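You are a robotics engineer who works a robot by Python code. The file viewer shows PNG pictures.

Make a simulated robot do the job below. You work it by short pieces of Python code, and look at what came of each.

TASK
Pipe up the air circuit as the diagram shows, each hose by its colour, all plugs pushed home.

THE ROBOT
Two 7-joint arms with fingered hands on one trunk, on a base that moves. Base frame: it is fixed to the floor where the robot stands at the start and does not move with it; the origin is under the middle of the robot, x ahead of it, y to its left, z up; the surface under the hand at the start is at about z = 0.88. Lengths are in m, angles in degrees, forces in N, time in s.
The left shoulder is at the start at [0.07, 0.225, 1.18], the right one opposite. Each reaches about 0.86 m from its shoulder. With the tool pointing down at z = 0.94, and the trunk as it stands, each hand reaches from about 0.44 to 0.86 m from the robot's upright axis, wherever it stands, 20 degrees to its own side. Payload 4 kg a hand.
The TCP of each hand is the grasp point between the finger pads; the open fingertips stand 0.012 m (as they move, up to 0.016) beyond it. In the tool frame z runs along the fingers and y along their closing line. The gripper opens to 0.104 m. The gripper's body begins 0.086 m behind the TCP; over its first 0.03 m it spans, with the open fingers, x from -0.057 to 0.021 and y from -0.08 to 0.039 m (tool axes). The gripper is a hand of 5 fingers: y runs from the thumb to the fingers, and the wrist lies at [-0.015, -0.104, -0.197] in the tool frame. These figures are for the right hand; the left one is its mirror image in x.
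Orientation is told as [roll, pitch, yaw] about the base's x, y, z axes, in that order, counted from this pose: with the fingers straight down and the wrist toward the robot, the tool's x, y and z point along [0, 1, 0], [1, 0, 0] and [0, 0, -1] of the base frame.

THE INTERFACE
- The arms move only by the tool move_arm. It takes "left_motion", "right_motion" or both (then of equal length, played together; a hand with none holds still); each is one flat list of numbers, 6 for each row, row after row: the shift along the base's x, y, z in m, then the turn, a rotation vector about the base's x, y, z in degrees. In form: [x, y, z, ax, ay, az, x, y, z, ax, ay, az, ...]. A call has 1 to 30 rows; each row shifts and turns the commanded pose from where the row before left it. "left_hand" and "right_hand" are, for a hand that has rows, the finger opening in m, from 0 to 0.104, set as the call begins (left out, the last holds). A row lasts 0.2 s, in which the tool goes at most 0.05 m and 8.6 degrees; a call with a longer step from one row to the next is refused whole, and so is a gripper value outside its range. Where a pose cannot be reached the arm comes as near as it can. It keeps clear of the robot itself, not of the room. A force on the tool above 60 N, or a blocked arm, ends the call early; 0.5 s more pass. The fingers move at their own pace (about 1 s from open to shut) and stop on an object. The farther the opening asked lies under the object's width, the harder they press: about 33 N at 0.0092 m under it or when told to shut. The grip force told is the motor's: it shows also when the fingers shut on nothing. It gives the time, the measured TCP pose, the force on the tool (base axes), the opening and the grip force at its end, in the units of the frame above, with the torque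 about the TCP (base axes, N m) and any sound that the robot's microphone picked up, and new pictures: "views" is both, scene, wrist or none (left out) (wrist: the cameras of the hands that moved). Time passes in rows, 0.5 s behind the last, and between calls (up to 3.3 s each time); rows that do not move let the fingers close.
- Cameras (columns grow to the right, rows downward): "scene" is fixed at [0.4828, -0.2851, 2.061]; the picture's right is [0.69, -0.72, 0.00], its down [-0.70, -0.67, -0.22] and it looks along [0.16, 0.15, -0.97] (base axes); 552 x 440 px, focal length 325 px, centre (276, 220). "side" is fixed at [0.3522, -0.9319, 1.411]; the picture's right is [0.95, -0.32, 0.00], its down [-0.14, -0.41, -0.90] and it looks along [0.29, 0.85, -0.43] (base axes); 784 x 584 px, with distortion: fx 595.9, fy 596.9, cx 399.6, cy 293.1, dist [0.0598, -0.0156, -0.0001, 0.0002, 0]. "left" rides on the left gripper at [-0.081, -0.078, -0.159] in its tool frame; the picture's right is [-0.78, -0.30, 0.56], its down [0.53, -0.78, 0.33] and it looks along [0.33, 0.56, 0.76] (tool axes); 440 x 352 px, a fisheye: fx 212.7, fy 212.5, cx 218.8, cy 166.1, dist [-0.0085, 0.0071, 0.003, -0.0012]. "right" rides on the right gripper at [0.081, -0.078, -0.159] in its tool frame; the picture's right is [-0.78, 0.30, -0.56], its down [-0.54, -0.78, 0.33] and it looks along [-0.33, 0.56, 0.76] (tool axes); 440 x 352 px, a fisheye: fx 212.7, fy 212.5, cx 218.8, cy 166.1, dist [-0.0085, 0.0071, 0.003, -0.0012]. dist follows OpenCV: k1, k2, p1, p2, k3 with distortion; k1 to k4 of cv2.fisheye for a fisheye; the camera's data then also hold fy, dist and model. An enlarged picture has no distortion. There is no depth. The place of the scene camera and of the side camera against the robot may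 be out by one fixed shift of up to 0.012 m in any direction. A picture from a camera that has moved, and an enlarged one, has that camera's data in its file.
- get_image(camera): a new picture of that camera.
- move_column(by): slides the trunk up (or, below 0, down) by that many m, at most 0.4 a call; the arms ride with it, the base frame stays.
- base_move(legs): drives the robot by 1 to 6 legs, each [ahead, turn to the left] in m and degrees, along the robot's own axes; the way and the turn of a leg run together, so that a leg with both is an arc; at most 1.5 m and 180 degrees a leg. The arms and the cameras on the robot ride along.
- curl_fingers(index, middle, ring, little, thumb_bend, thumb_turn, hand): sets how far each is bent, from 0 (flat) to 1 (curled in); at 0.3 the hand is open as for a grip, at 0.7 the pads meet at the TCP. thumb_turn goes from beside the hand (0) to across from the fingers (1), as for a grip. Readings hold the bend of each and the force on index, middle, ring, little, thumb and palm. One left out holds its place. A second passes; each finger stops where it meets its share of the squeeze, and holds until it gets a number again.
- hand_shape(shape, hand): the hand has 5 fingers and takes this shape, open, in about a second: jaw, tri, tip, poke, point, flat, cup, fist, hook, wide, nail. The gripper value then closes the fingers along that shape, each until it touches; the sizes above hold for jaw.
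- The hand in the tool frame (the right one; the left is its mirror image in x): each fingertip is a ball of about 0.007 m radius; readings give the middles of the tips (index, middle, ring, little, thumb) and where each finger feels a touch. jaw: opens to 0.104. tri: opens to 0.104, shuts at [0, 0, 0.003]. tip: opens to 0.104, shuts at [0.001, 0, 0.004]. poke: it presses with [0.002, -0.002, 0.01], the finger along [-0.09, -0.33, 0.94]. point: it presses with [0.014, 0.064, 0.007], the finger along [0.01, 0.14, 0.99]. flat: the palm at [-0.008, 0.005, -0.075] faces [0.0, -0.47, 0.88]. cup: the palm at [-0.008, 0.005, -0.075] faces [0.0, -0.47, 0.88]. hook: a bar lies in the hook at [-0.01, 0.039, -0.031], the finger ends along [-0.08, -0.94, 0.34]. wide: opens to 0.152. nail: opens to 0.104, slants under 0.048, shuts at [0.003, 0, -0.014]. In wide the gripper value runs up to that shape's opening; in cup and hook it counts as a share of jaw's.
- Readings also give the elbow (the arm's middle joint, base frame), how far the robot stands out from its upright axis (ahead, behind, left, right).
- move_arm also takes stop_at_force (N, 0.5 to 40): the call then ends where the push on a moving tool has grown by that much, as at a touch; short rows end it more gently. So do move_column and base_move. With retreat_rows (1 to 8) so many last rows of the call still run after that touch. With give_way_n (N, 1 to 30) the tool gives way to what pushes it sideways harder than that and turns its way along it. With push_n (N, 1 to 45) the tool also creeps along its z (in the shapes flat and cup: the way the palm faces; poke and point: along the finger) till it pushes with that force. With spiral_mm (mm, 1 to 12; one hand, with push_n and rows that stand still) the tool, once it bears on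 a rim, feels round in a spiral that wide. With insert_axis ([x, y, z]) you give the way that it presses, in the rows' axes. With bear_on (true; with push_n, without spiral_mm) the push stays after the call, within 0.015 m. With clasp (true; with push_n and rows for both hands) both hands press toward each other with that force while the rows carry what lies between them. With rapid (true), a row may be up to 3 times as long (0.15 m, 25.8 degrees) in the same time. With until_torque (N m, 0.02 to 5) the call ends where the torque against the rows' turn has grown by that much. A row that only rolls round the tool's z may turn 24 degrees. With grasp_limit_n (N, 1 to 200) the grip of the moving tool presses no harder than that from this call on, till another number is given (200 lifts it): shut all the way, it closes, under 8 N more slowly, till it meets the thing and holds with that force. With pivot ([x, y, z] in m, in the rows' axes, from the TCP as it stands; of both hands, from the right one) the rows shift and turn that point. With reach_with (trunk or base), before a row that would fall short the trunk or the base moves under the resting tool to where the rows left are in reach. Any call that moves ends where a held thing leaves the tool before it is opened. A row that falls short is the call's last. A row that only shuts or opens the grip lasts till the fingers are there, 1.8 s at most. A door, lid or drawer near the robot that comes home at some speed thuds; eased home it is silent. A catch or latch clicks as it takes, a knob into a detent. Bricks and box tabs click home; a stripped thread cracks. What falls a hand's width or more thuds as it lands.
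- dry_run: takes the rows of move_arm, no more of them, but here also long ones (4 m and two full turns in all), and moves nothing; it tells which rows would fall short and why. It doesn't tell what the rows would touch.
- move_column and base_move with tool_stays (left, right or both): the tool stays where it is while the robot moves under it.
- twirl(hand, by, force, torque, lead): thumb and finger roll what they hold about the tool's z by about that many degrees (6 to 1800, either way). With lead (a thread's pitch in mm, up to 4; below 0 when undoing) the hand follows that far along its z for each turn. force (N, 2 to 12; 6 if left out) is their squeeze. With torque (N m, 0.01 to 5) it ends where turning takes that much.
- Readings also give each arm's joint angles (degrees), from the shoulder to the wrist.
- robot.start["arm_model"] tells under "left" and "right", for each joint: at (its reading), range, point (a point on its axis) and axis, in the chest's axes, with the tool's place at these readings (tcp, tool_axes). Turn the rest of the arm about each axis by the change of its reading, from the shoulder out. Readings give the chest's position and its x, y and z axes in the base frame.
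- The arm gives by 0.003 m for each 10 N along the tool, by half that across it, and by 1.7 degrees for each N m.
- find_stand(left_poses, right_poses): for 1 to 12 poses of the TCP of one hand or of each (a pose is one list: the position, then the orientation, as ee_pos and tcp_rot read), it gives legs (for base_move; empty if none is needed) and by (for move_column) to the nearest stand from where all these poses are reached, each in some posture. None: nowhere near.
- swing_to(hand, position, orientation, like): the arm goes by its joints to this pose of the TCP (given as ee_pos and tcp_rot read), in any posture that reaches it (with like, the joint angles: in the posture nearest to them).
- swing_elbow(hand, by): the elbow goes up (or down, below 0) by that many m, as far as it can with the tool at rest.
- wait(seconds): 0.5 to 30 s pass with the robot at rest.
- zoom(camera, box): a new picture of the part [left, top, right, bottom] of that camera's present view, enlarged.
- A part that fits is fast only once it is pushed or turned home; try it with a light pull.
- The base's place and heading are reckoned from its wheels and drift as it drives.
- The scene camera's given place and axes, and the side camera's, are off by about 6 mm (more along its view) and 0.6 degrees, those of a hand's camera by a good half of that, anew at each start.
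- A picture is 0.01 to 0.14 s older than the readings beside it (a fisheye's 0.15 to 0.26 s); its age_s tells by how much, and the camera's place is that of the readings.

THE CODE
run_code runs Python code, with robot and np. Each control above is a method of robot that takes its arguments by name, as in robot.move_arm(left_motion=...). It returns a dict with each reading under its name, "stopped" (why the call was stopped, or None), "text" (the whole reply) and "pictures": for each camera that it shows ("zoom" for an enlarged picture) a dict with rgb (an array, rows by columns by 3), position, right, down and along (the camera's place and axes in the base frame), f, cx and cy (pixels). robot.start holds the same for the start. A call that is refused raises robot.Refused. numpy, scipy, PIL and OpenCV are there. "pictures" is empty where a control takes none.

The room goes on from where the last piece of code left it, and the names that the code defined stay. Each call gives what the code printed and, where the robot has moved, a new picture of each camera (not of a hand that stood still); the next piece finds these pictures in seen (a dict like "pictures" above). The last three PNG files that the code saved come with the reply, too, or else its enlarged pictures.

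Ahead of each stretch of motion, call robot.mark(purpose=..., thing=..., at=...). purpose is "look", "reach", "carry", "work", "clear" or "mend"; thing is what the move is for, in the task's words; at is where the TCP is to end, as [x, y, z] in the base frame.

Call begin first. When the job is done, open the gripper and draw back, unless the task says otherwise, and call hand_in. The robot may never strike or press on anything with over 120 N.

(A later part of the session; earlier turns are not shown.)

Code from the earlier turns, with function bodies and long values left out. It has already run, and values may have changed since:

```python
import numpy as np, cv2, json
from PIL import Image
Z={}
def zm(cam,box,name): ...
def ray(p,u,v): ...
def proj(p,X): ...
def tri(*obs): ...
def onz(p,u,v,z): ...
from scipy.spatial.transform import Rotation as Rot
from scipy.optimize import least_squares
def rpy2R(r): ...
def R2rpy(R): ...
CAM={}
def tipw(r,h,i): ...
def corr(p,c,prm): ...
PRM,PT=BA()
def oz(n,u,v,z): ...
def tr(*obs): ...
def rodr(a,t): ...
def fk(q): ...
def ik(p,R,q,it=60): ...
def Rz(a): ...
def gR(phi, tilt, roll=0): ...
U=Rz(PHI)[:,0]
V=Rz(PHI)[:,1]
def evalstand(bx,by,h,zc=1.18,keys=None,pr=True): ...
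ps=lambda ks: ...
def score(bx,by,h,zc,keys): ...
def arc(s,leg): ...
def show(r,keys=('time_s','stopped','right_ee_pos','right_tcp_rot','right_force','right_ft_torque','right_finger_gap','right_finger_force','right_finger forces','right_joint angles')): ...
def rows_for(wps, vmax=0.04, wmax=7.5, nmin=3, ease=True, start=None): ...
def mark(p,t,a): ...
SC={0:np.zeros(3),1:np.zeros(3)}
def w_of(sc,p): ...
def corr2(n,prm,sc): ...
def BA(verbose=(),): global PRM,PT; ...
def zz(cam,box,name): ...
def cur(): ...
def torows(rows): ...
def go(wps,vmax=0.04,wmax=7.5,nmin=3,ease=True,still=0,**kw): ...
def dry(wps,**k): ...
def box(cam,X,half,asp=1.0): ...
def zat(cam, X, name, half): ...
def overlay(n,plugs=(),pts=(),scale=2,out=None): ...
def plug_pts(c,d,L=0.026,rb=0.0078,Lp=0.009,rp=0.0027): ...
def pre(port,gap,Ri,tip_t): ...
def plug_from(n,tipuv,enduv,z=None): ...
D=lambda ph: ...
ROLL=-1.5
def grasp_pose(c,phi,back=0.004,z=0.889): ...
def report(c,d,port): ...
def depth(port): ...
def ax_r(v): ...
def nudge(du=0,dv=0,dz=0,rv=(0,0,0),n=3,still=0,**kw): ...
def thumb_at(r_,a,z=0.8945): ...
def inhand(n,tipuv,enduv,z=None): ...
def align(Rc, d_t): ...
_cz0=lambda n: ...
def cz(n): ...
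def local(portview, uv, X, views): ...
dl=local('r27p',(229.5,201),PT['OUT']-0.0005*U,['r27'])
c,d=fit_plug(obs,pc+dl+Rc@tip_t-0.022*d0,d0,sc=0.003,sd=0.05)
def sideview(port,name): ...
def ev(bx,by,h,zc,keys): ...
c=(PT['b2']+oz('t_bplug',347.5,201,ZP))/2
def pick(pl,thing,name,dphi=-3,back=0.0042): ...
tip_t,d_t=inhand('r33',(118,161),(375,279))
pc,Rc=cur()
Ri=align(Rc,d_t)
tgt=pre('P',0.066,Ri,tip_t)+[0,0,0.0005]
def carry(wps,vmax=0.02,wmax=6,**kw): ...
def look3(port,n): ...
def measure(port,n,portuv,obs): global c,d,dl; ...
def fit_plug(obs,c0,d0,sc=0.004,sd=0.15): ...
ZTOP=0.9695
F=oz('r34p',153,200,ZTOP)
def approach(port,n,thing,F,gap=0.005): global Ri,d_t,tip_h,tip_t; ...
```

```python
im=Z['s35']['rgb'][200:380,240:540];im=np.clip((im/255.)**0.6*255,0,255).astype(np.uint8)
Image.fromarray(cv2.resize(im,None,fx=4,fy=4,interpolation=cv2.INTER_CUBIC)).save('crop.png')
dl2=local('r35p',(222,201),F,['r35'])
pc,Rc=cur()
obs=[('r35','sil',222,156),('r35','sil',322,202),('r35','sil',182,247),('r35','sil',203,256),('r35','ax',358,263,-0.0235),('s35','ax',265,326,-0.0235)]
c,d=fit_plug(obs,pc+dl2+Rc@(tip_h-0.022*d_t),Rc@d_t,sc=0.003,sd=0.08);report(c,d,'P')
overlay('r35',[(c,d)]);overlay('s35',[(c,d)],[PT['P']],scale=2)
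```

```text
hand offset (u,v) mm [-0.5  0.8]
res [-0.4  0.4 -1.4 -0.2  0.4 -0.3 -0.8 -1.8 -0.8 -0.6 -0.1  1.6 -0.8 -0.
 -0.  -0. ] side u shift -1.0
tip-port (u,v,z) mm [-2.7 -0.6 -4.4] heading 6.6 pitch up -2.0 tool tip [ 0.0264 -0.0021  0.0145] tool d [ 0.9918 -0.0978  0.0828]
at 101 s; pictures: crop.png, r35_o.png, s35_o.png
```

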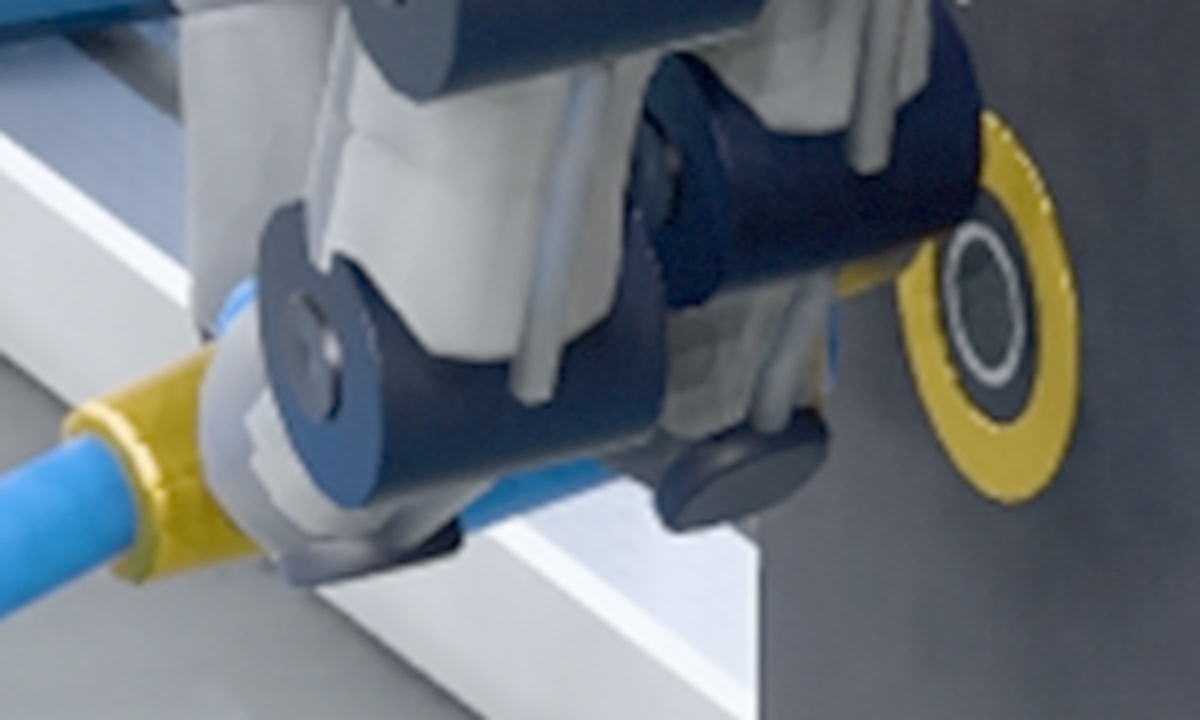

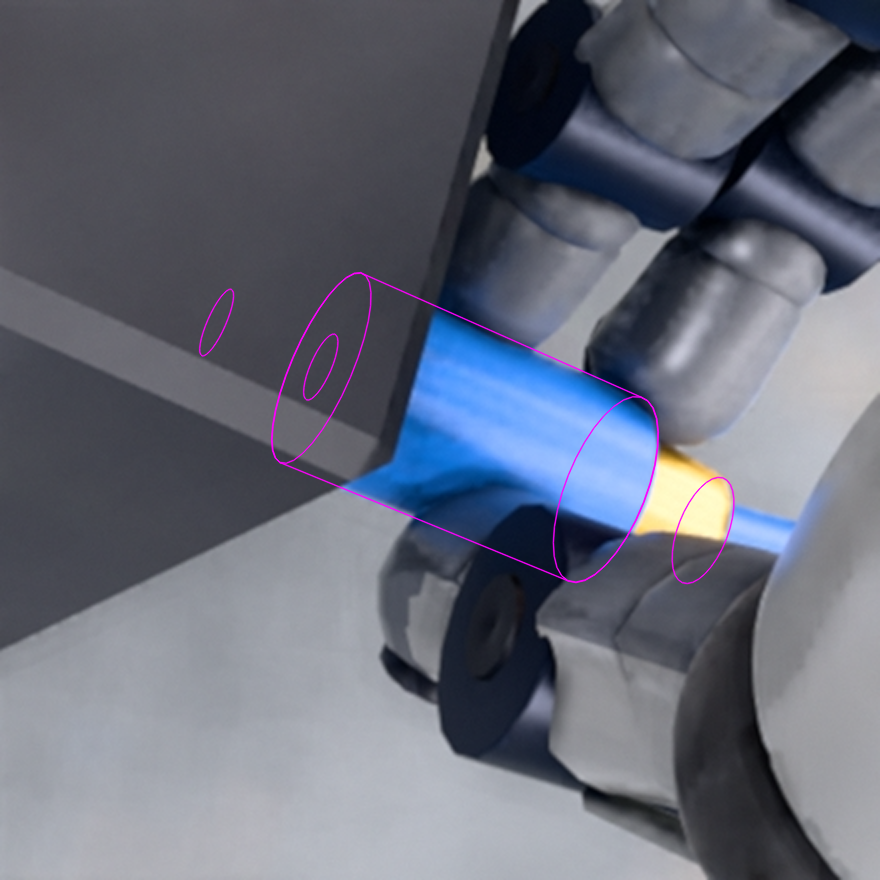

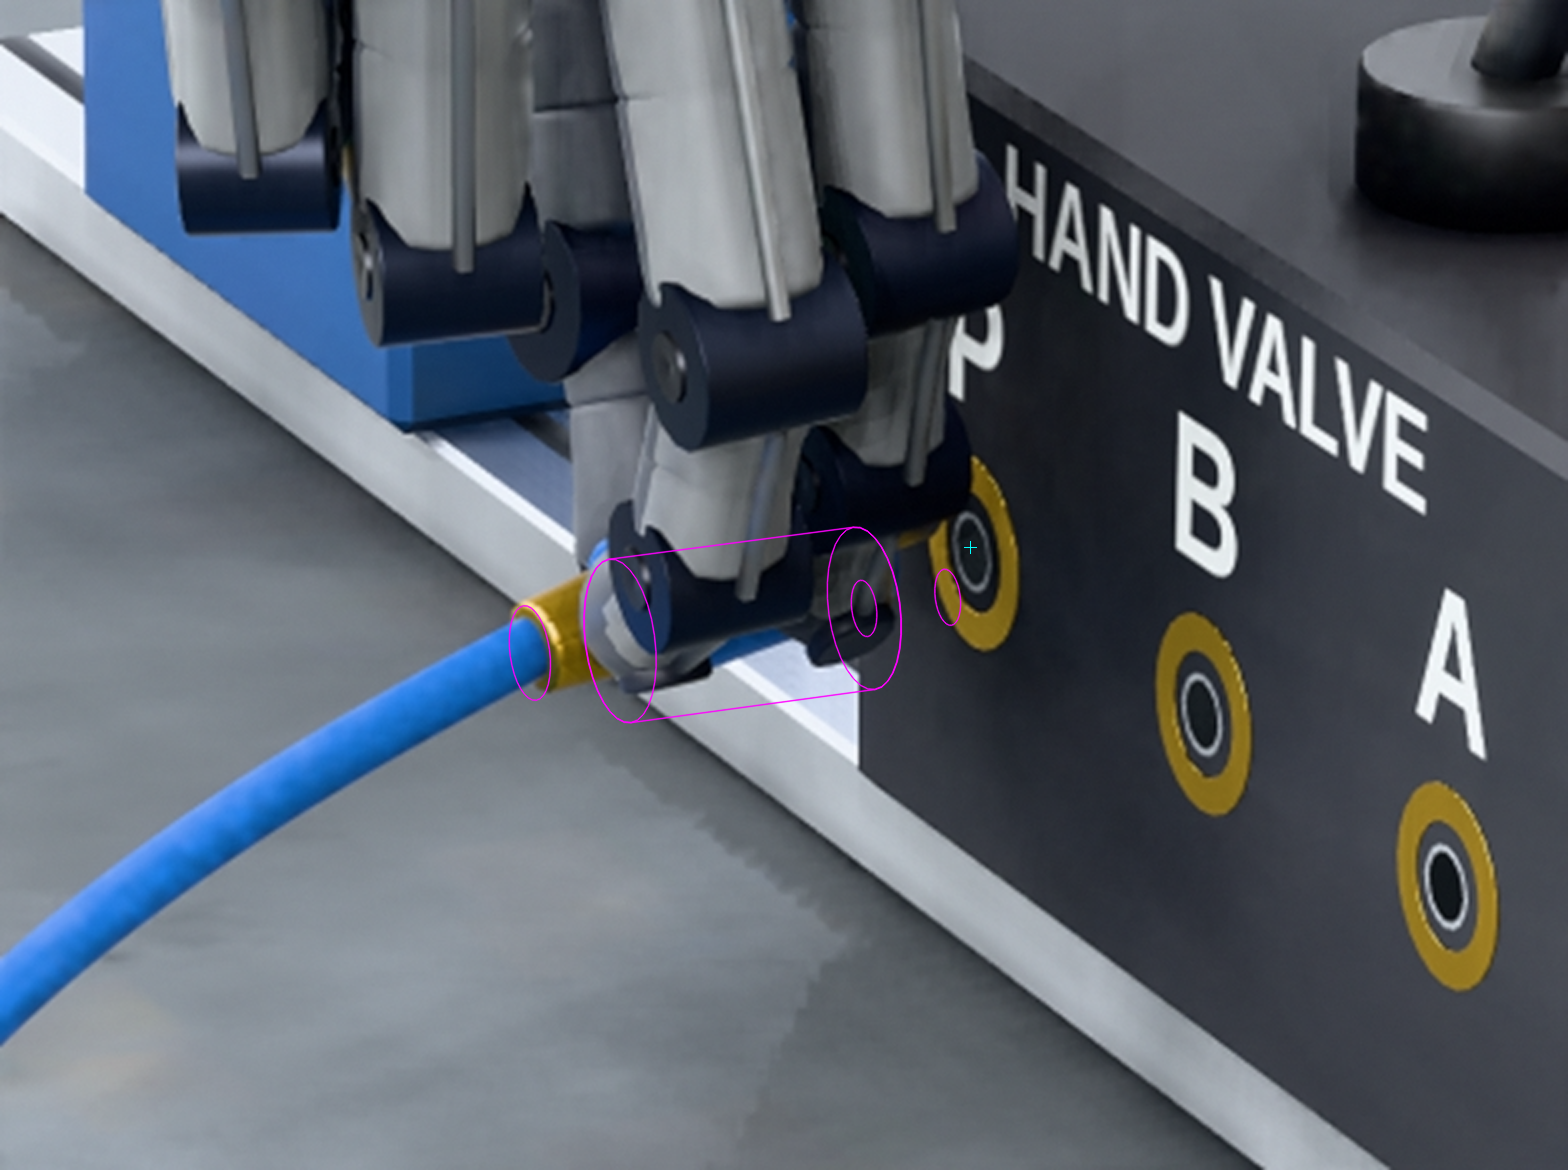

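```python
def fit_plug(obs,c0,d0,sc=0.004,sd=0.15):
    a=np.cross(d0,[0,0,1]);a/=np.linalg.norm(a);b=np.cross(d0,a)
    P={o[0]:cz(o[0]) for o in obs}
    def un(x):
        d=d0+x[3]*a+x[4]*b;return c0+x[:3],d/np.linalg.norm(d)
    def res(x):
        c,d=un(x);r=list(x[:3]/sc)+list(x[3:5]/sd)+[x[5]/0.003]
        for o in obs:
            O_,e=ray(P[o[0]],o[2],o[3])
            if CAM[o[0]]=='side':O_=O_+x[5]*U
            if o[1]=='ax':
                w=c+o[4]*d-O_;r+=list((w-(w@e)*e)/0.0004)
            elif o[1]=='sil':
                n=np.cross(e,d);n/=np.linalg.norm(n);r.append((abs((c-O_)@n)-0.0078)/0.00025)
            elif o[1] in('low','top'):   # lower / upper outline of radius o[4]
                n=np.cross(e,d);n/=np.linalg.norm(n);n*=np.sign(n[2]);r.append(((c-O_)@n-o[4]*(1 if o[1]=='low' else -1))/0.0003)
        return r
    s=least_squares(res,np.zeros(6),x_scale=[.001]*3+[.03]*2+[.001]);c,d=un(s.x)
    print('res',np.round(s.fun,1),'side u shift',round(s.x[5]*1e3,1));return c,d
obs=[('r35','sil',222,156),('r35','sil',322,202),('r35','sil',182,247),('r35','sil',203,256),('r35','ax',358,263,-0.0235),('s35','ax',266,326,-0.0235),
('s35','low',357.5,333,0.0078),('s35','low',392.5,320,0.0078),('s35','low',450,274.5,0.0027),('s35','low',466,268,0.0027)]
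c,d=fit_plug(obs,pc+dl2+Rc@(tip_h-0.022*d_t),Rc@d_t,sc=0.004,sd=0.2);report(c,d,'P')
overlay('r35',[(c,d)]);overlay('s35',[(c,d)],[PT['P']],scale=2)
```

```text
res [-0.4  0.8  0.  -0.5 -0.7 -0.3 -2.  -2.1 -1.6 -1.3 -0.1  1.7 -0.8 -0.4
  0.6  1.1 -0.9 -1.2  0.7  0.2] side u shift -0.9
tip-port (u,v,z) mm [-3.   2.9  3.8] heading 10.8 pitch up 7.8 tool tip [ 0.0262 -0.0053  0.0061] tool d [ 0.9823 -0.163  -0.092 ]
at 101 s; pictures: r35_o.png, s35_o.png
```

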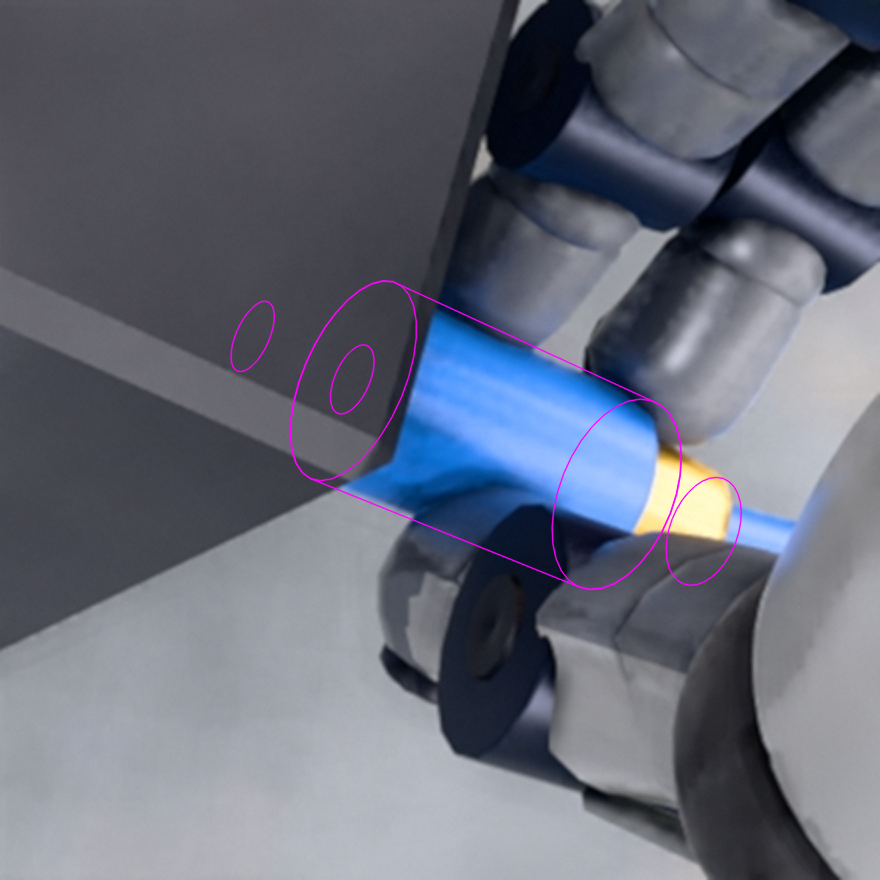

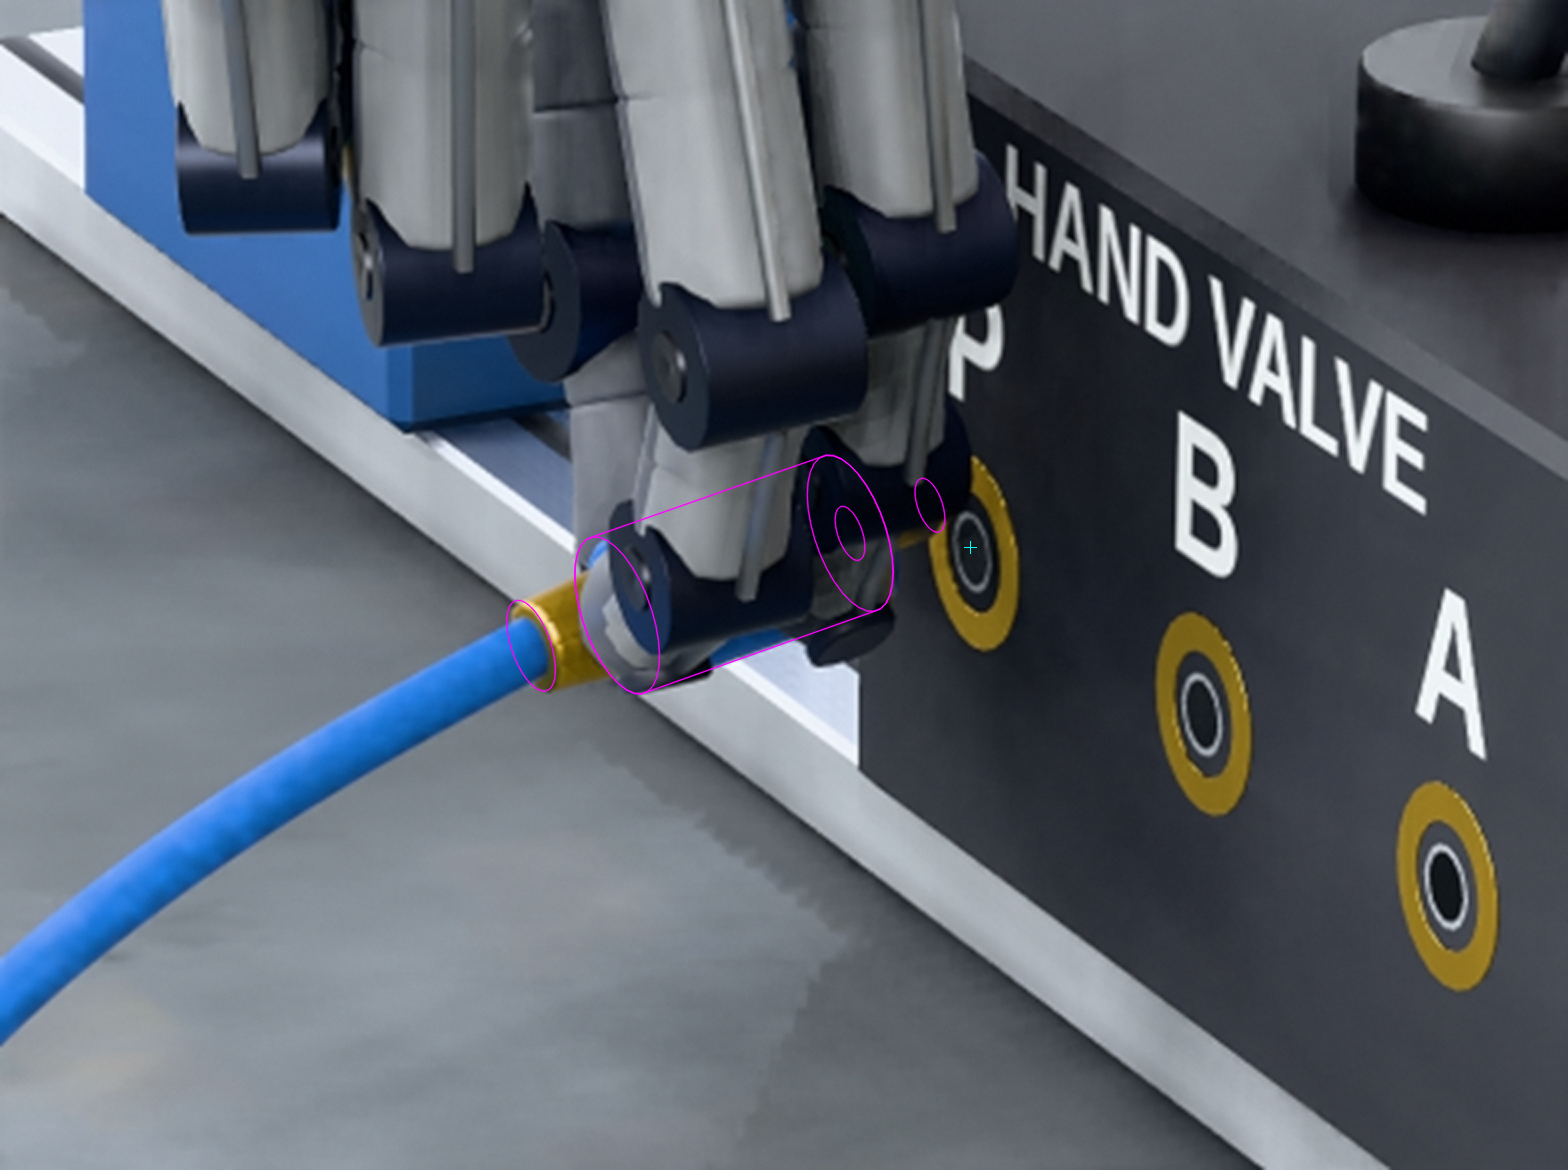

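```python
pc,Rc=cur();tip_t=Rc.T@(c+0.022*d+[0,0,0.0004]-0.0002*V-pc);Ri=Rz(-3)@Rc
r=go([(pre('P',0.0025,Ri,tip_t),Ri),(pre('P',-0.001,Ri,tip_t),Ri),(pre('P',-0.007,Ri,tip_t)+[0,0,0.001],Ri)],vmax=0.004,stop_at_force=6)
depth('P');print(r['right_fingertips'])
def sideview(port,name):
    zat('side',PT[port]-0.02*U,name,24);overlay(name,[(PT[port]-0.0137*U,U)],[PT[port]],scale=1)
sideview('P','s36');zz('right',[172,170,242,240],'r36')
```

```text
rows 6
{'time_s': 102.6, 'stopped': "stopped in row 6 (right hand): the force on the tool changed by as much as was asked; the commanded pose now lies on the row's line, as far along as the tool got", 'ee_pos': [0.7937, 0.2583, 0.9288], 'tcp_rot': [2.7, -1.8, -92.6], 'force': [-1.8, -0.9, 0.3], 'ft_torque': [0.01, 0.0, 0.02], 'finger_gap': 0.0082, 'finger_force': 12.1, 'finger forces': [6.4, 4.9, 0.0, 0.0, 10.1, 0.0], 'joint angles': [84.9, 65.6, -108.8, 85.1, -96.4, 104.8, -4.8]}
  > right_touch: [[0.0079, 0.0059, 0.0051], [-0.0067, 0.0083, 0.005], -, -, [0.0011, -0.0067, 0.0049]]
  > right joints allow a turn about the tool's z of: [180.0, -150.0]
  > stopped in row 6 (right hand): the force on the tool changed by as much as was asked; the commanded pose now lies on the row's line, as far along as the tool got
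  world [0.7896 0.2753 0.9288] err mm [-6.8 -1.2 -1.2]
tip-port (u,v,z) mm [ 0.1 -0.4 -0.3]
[[0.0088, 0.0107, 0.0041], [-0.0095, 0.0122, 0.0035], [-0.0247, -0.0046, -0.0655], [-0.0368, -0.0057, -0.0705], [0.0003, -0.012, 0.0027]]
at 103 s; pictures: scene, right, side, s36.png, s36_o.png, r36.png
```

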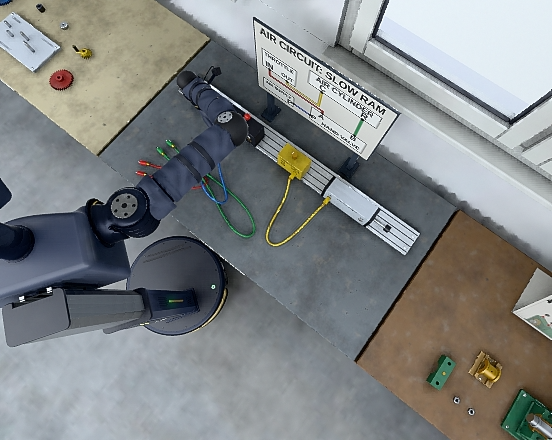

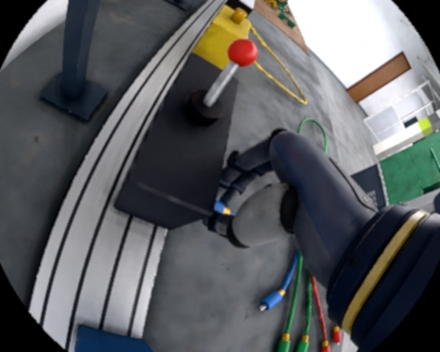

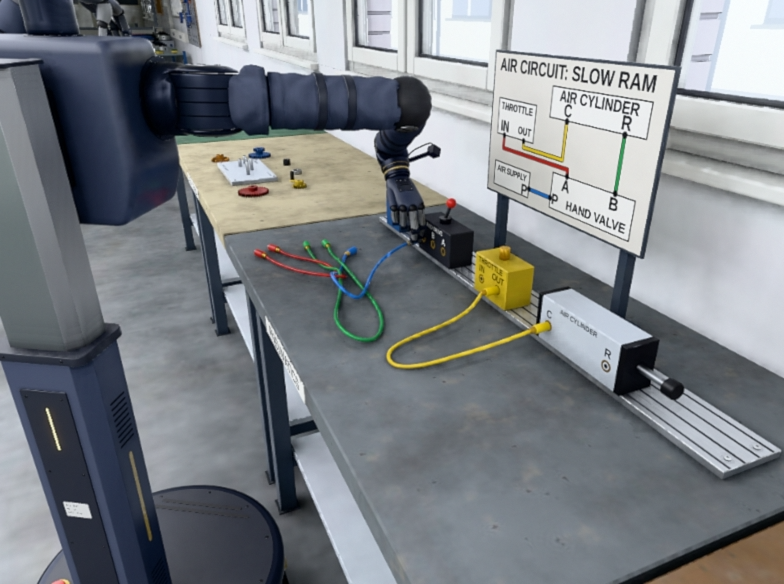

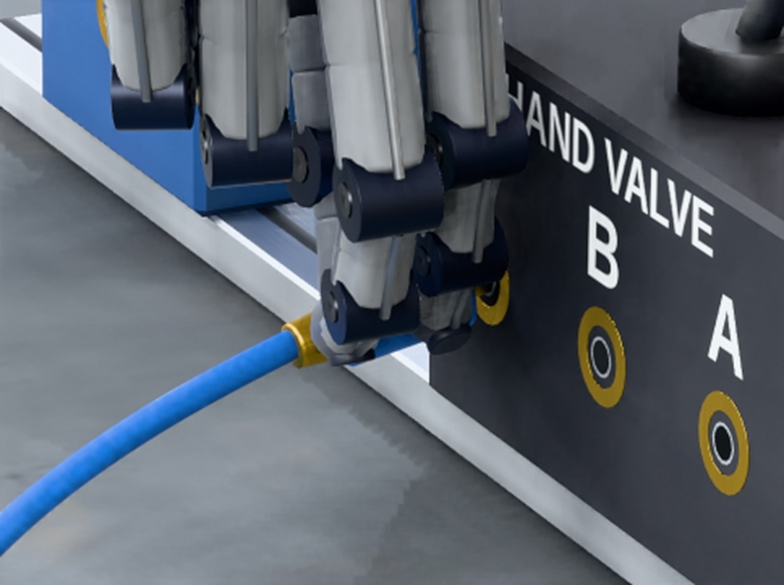

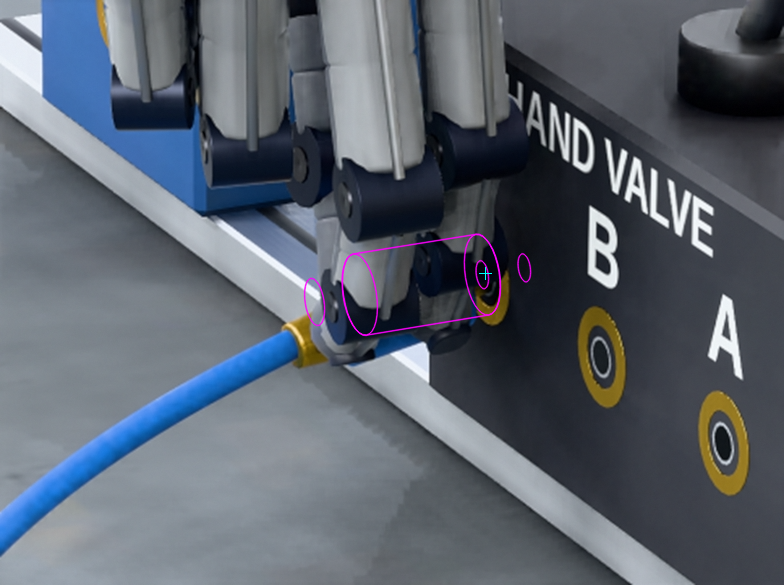

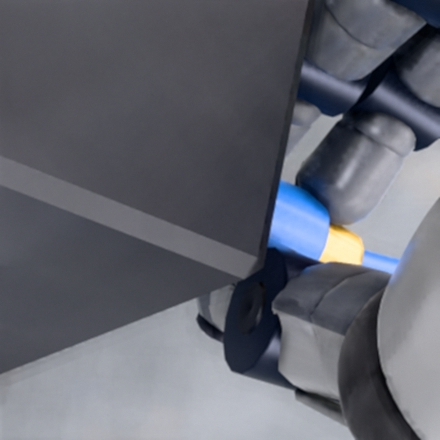

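```python
def crop(n,x0,y0,x1,y1,s=4,g=0.6):
    im=Z[n]['rgb'][y0:y1,x0:x1];im=np.clip((im/255.)**g*255,0,255).astype(np.uint8)
    Image.fromarray(cv2.resize(im,None,fx=s,fy=s,interpolation=cv2.INTER_CUBIC)).save('crop.png')
crop('s36',260,200,560,380)
zat('right',F,'r36p',30);print(proj(cz('r36p'),F-dl2))
```

```text
[219.6017 199.5177]
at 103 s; pictures: crop.png, r36p.png
```

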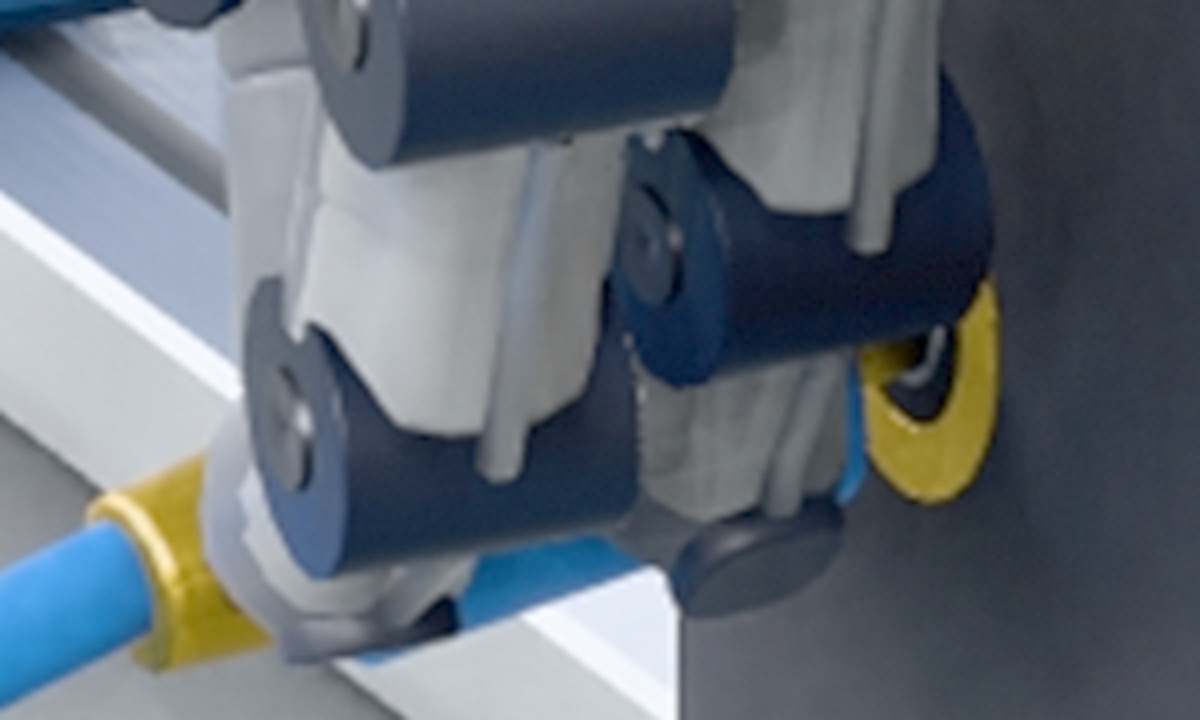

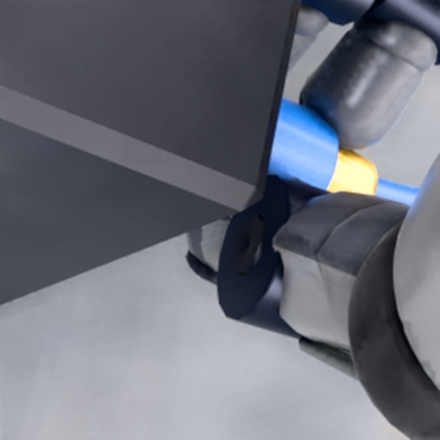

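```python
pc,Rc=cur()
Rn=Rot.from_rotvec(4.5*V,degrees=True).as_matrix()@Rc
p1=pc+Rc@tip_t-Rn@tip_t
print(R2rpy(Rn),p1-pc)
r=go([(p1+0.002*U+[0,0,0.001],Rn),(p1+0.011*U+0.0015*V+[0,0,0.002],Rn)],vmax=0.003,wmax=2,grasp_limit_n=18,stop_at_force=20)
depth('P');print(r['right_fingertips'])
sideview('P','s37');zz('right',[172,170,242,240],'r37')
```

```text
[ -1.7682  -2.3583 -91.3916] [0.0004 0.     0.0021]
rows 8
{'time_s': 104.7, 'stopped': None, 'ee_pos': [0.8054, 0.2607, 0.9359], 'tcp_rot': [-1.4, -2.2, -92.9], 'force': [-5.5, -3.0, 7.9], 'ft_torque': [0.02, -0.06, -0.08], 'finger_gap': 0.0069, 'finger_force': 4.9, 'finger forces': [6.6, 1.7, 0.0, 0.1, 3.7, 0.0], 'joint angles': [85.0, 64.3, -108.0, 79.2, -94.0, 106.4, -11.2]}
  > right_touch: [[0.0078, 0.004, 0.0058], [-0.0096, 0.0069, 0.0104], -, -, [0.0003, -0.003, 0.0064]]
  > right joints allow a turn about the tool's z of: [190.0, -150.0]
  world [0.8013 0.2779 0.9359] err mm [ 0.4 -0.   3. ]
tip-port (u,v,z) mm [11.5  0.9  4.9]
[[0.0078, 0.0069, 0.0025], [-0.0096, 0.0102, 0.0035], [-0.0247, -0.0049, -0.0639], [-0.0371, -0.0056, -0.0692], [-0.0013, -0.0062, 0.0012]]
at 105 s; pictures: scene, right, side, s37.png, s37_o.png, r37.png
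```

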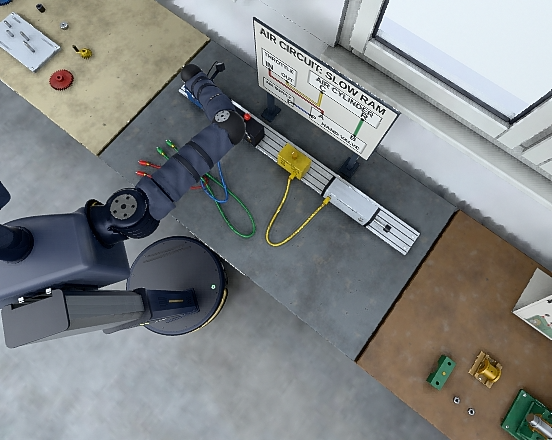

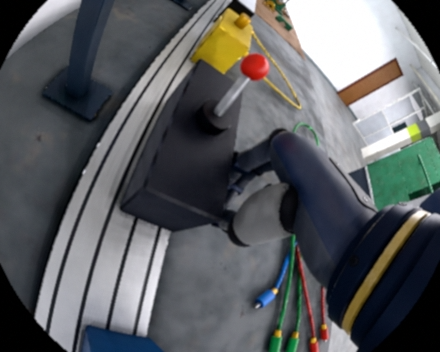

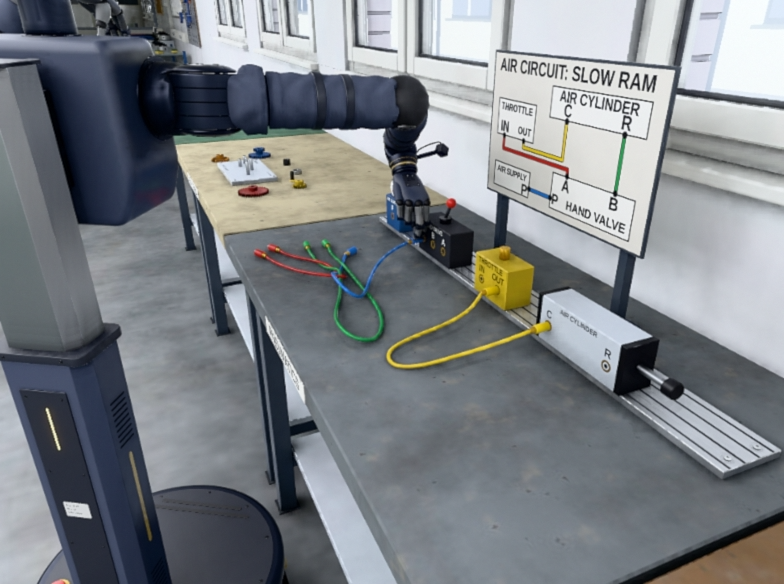

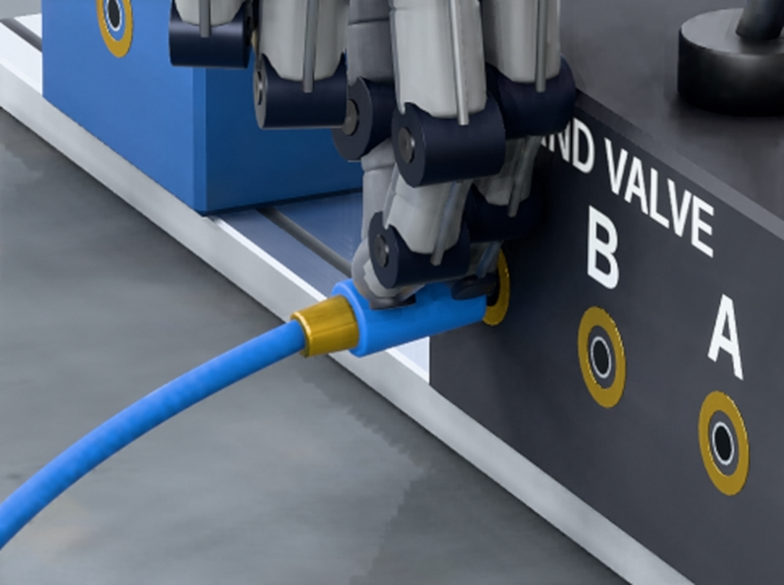

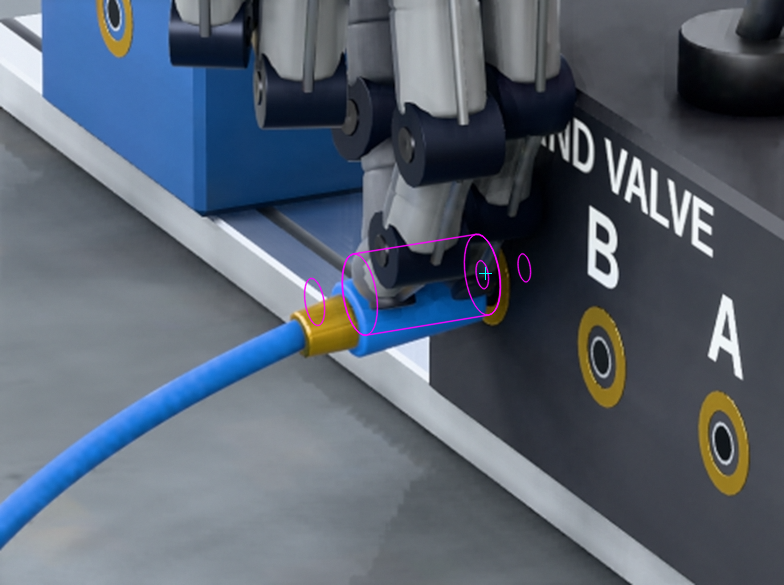

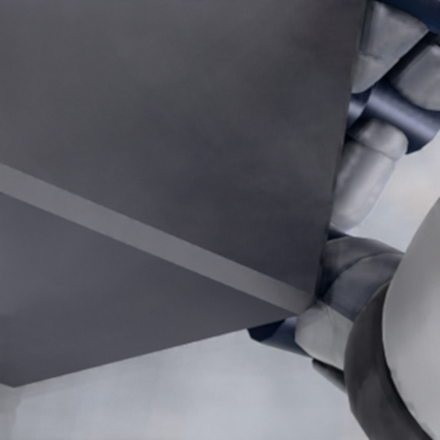

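```python
pc,Rc=cur()
Rg=gR(-0.5,4,ROLL)
pg=PT['P']-0.0195*U+((pc-PT['P'])@V-0.0008)*V;pg[2]=0.9258
print(pg-pc)
mark('mend','blue hose plug in valve port P',pg)
rows=[0,0,0.001,0,0,0,0,0,0,0,0,0]+rows_for([(pg,Rg)],vmax=0.005,wmax=3,start=(pc+[0,0,-0.002],Rc))
r=show(robot.move_arm(right_motion=torows(rows),right_hand=0.025))
print(cur()[0]-pg,r['right_fingertips'])
sideview('P','s38');zz('right',[172,170,242,240],'r38')
overlay('s38',[(PT['P']-0.0137*U,U)],[w_of(SC[2],tipw(r,'right',i)) for i in (0,1,4)],scale=2)
```

```text
[-0.0044 -0.0012 -0.0101]
{'time_s': 106.4, 'stopped': None, 'ee_pos': [0.8026, 0.2584, 0.9255], 'tcp_rot': [3.6, -1.8, -91.5], 'force': [-0.2, 0.0, -0.1], 'ft_torque': [0.0, 0.02, -0.02], 'finger_gap': 0.0247, 'finger_force': 0.0, 'finger forces': [0.0, 0.0, 0.0, 0.0, 0.0, 0.0], 'joint angles': [84.4, 65.2, -108.8, 84.3, -98.0, 104.1, -6.0]}
  > right joints allow a turn about the tool's z of: [180.0, -150.0]
[ 0.0017 -0.0011 -0.0003] [[0.0084, 0.0208, 0.0046], [-0.0088, 0.0197, 0.003], [-0.0251, -0.007, -0.0567], [-0.0364, -0.0075, -0.061], [0.0003, -0.0199, 0.0023]]
at 106 s; pictures: scene, right, side, s38.png, r38.png, s38_o.png
```

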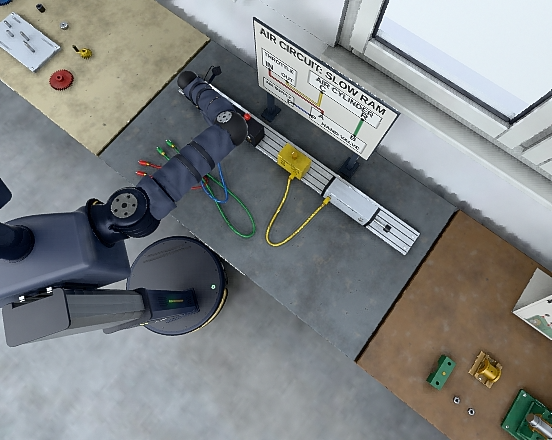

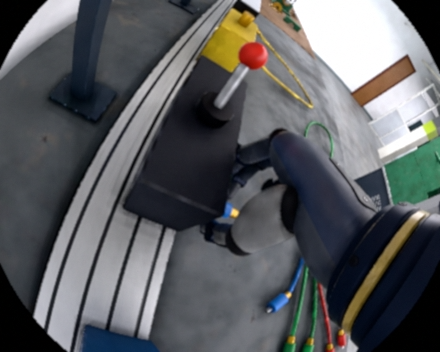

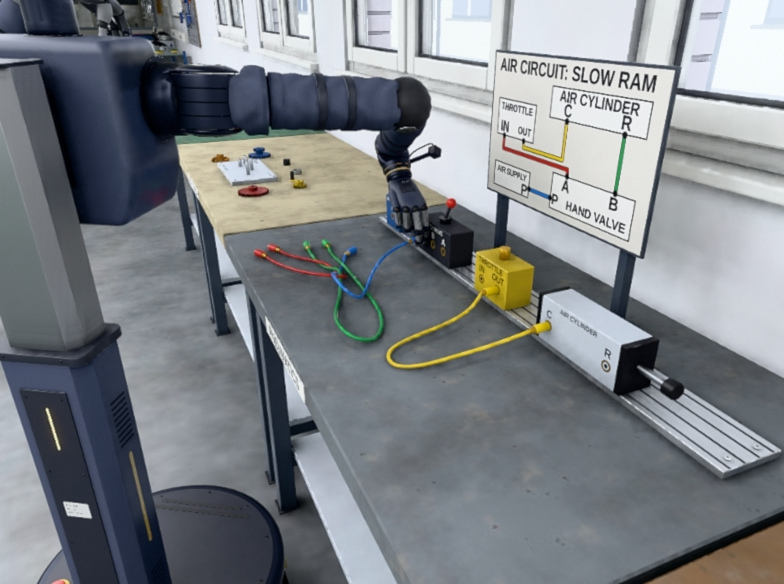

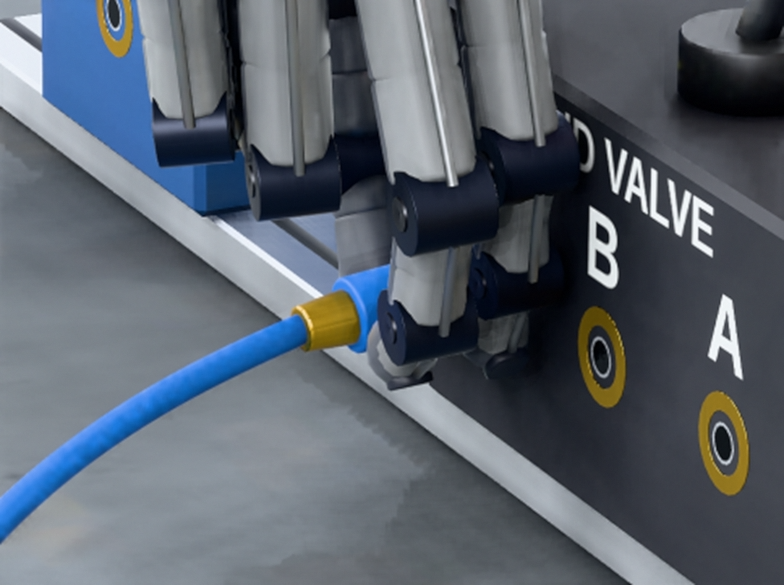

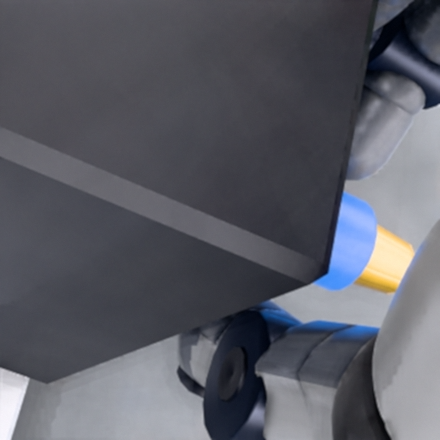

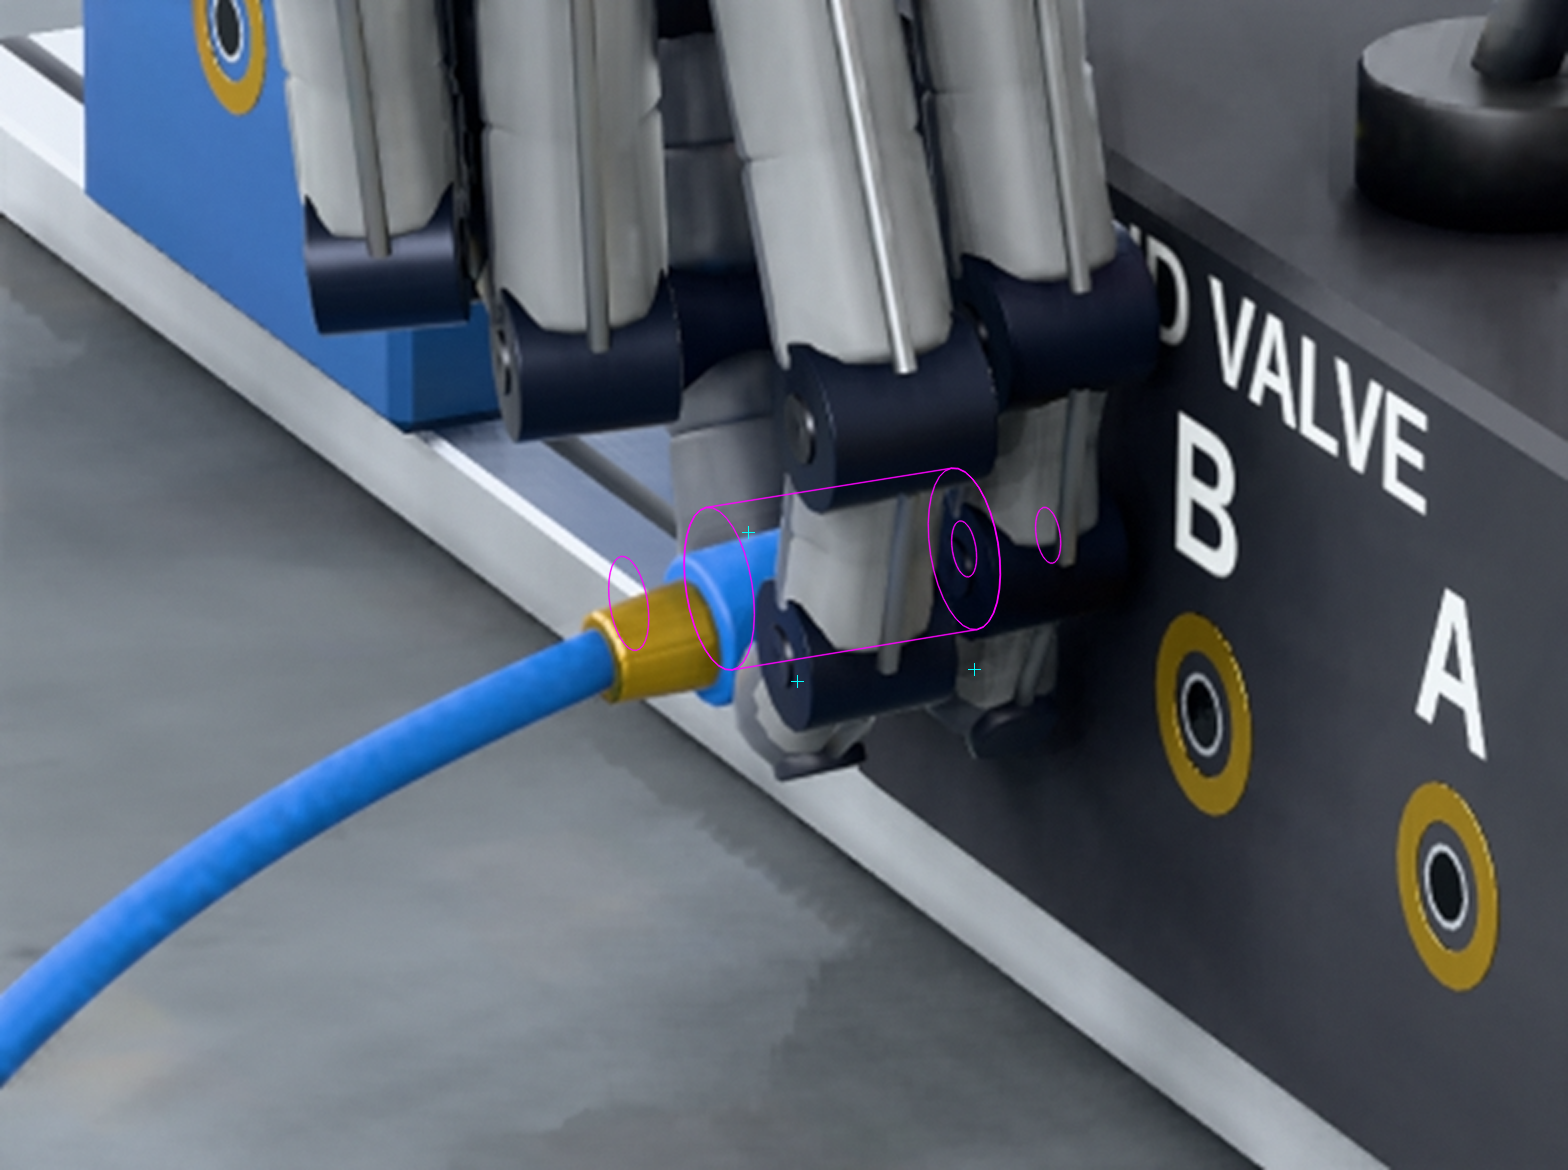

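```python
r=nudge(du=-3.5,dz=-1.5,n=2)
r=show(robot.move_arm(right_motion=[0.]*6*2,right_hand=0.0,grasp_limit_n=16))
print(r['right_fingertips'],cur()[0])
sideview('P','s39');zz('right',[172,170,242,240],'r39')
```

```text
{'time_s': 107.1, 'stopped': None, 'ee_pos': [0.799, 0.2593, 0.9242], 'tcp_rot': [3.6, -1.8, -91.6], 'force': [0.4, -0.3, 1.1], 'ft_torque': [-0.01, 0.0, -0.01], 'finger_gap': 0.0247, 'finger_force': 0.0, 'finger forces': [0.0, 0.0, 0.1, 0.0, 0.0, 0.0], 'joint angles': [84.1, 65.2, -108.8, 84.8, -97.9, 104.0, -5.3]}
  > right joints allow a turn about the tool's z of: [180.0, -150.0]
{'time_s': 109.6, 'stopped': None, 'ee_pos': [0.7991, 0.2592, 0.9244], 'tcp_rot': [3.5, -1.8, -91.3], 'force': [0.4, -1.5, 0.9], 'ft_torque': [-0.04, -0.01, 0.02], 'finger_gap': 0.0099, 'finger_force': 16.0, 'finger forces': [8.3, 6.2, 0.1, 0.1, 12.8, 0.1], 'joint angles': [84.2, 65.2, -108.8, 84.9, -97.9, 104.1, -5.4]}
  > right_mean force: [0.09, -0.88, 0.03]
  > right_touch: [[0.0082, 0.0063, 0.0029], [-0.0103, 0.008, 0.0021], -, -, [-0.0009, -0.0074, 0.0011]]
  > right joints allow a turn about the tool's z of: [180.0, -150.0]
[[0.0078, 0.0097, 0.0041], [-0.01, 0.0119, 0.0033], [-0.0247, -0.0051, -0.0652], [-0.0369, -0.0062, -0.0701], [0.0002, -0.012, 0.0019]] [0.795  0.2763 0.9244]
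at 110 s; pictures: scene, right, side, s39.png, s39_o.png, r39.png
```

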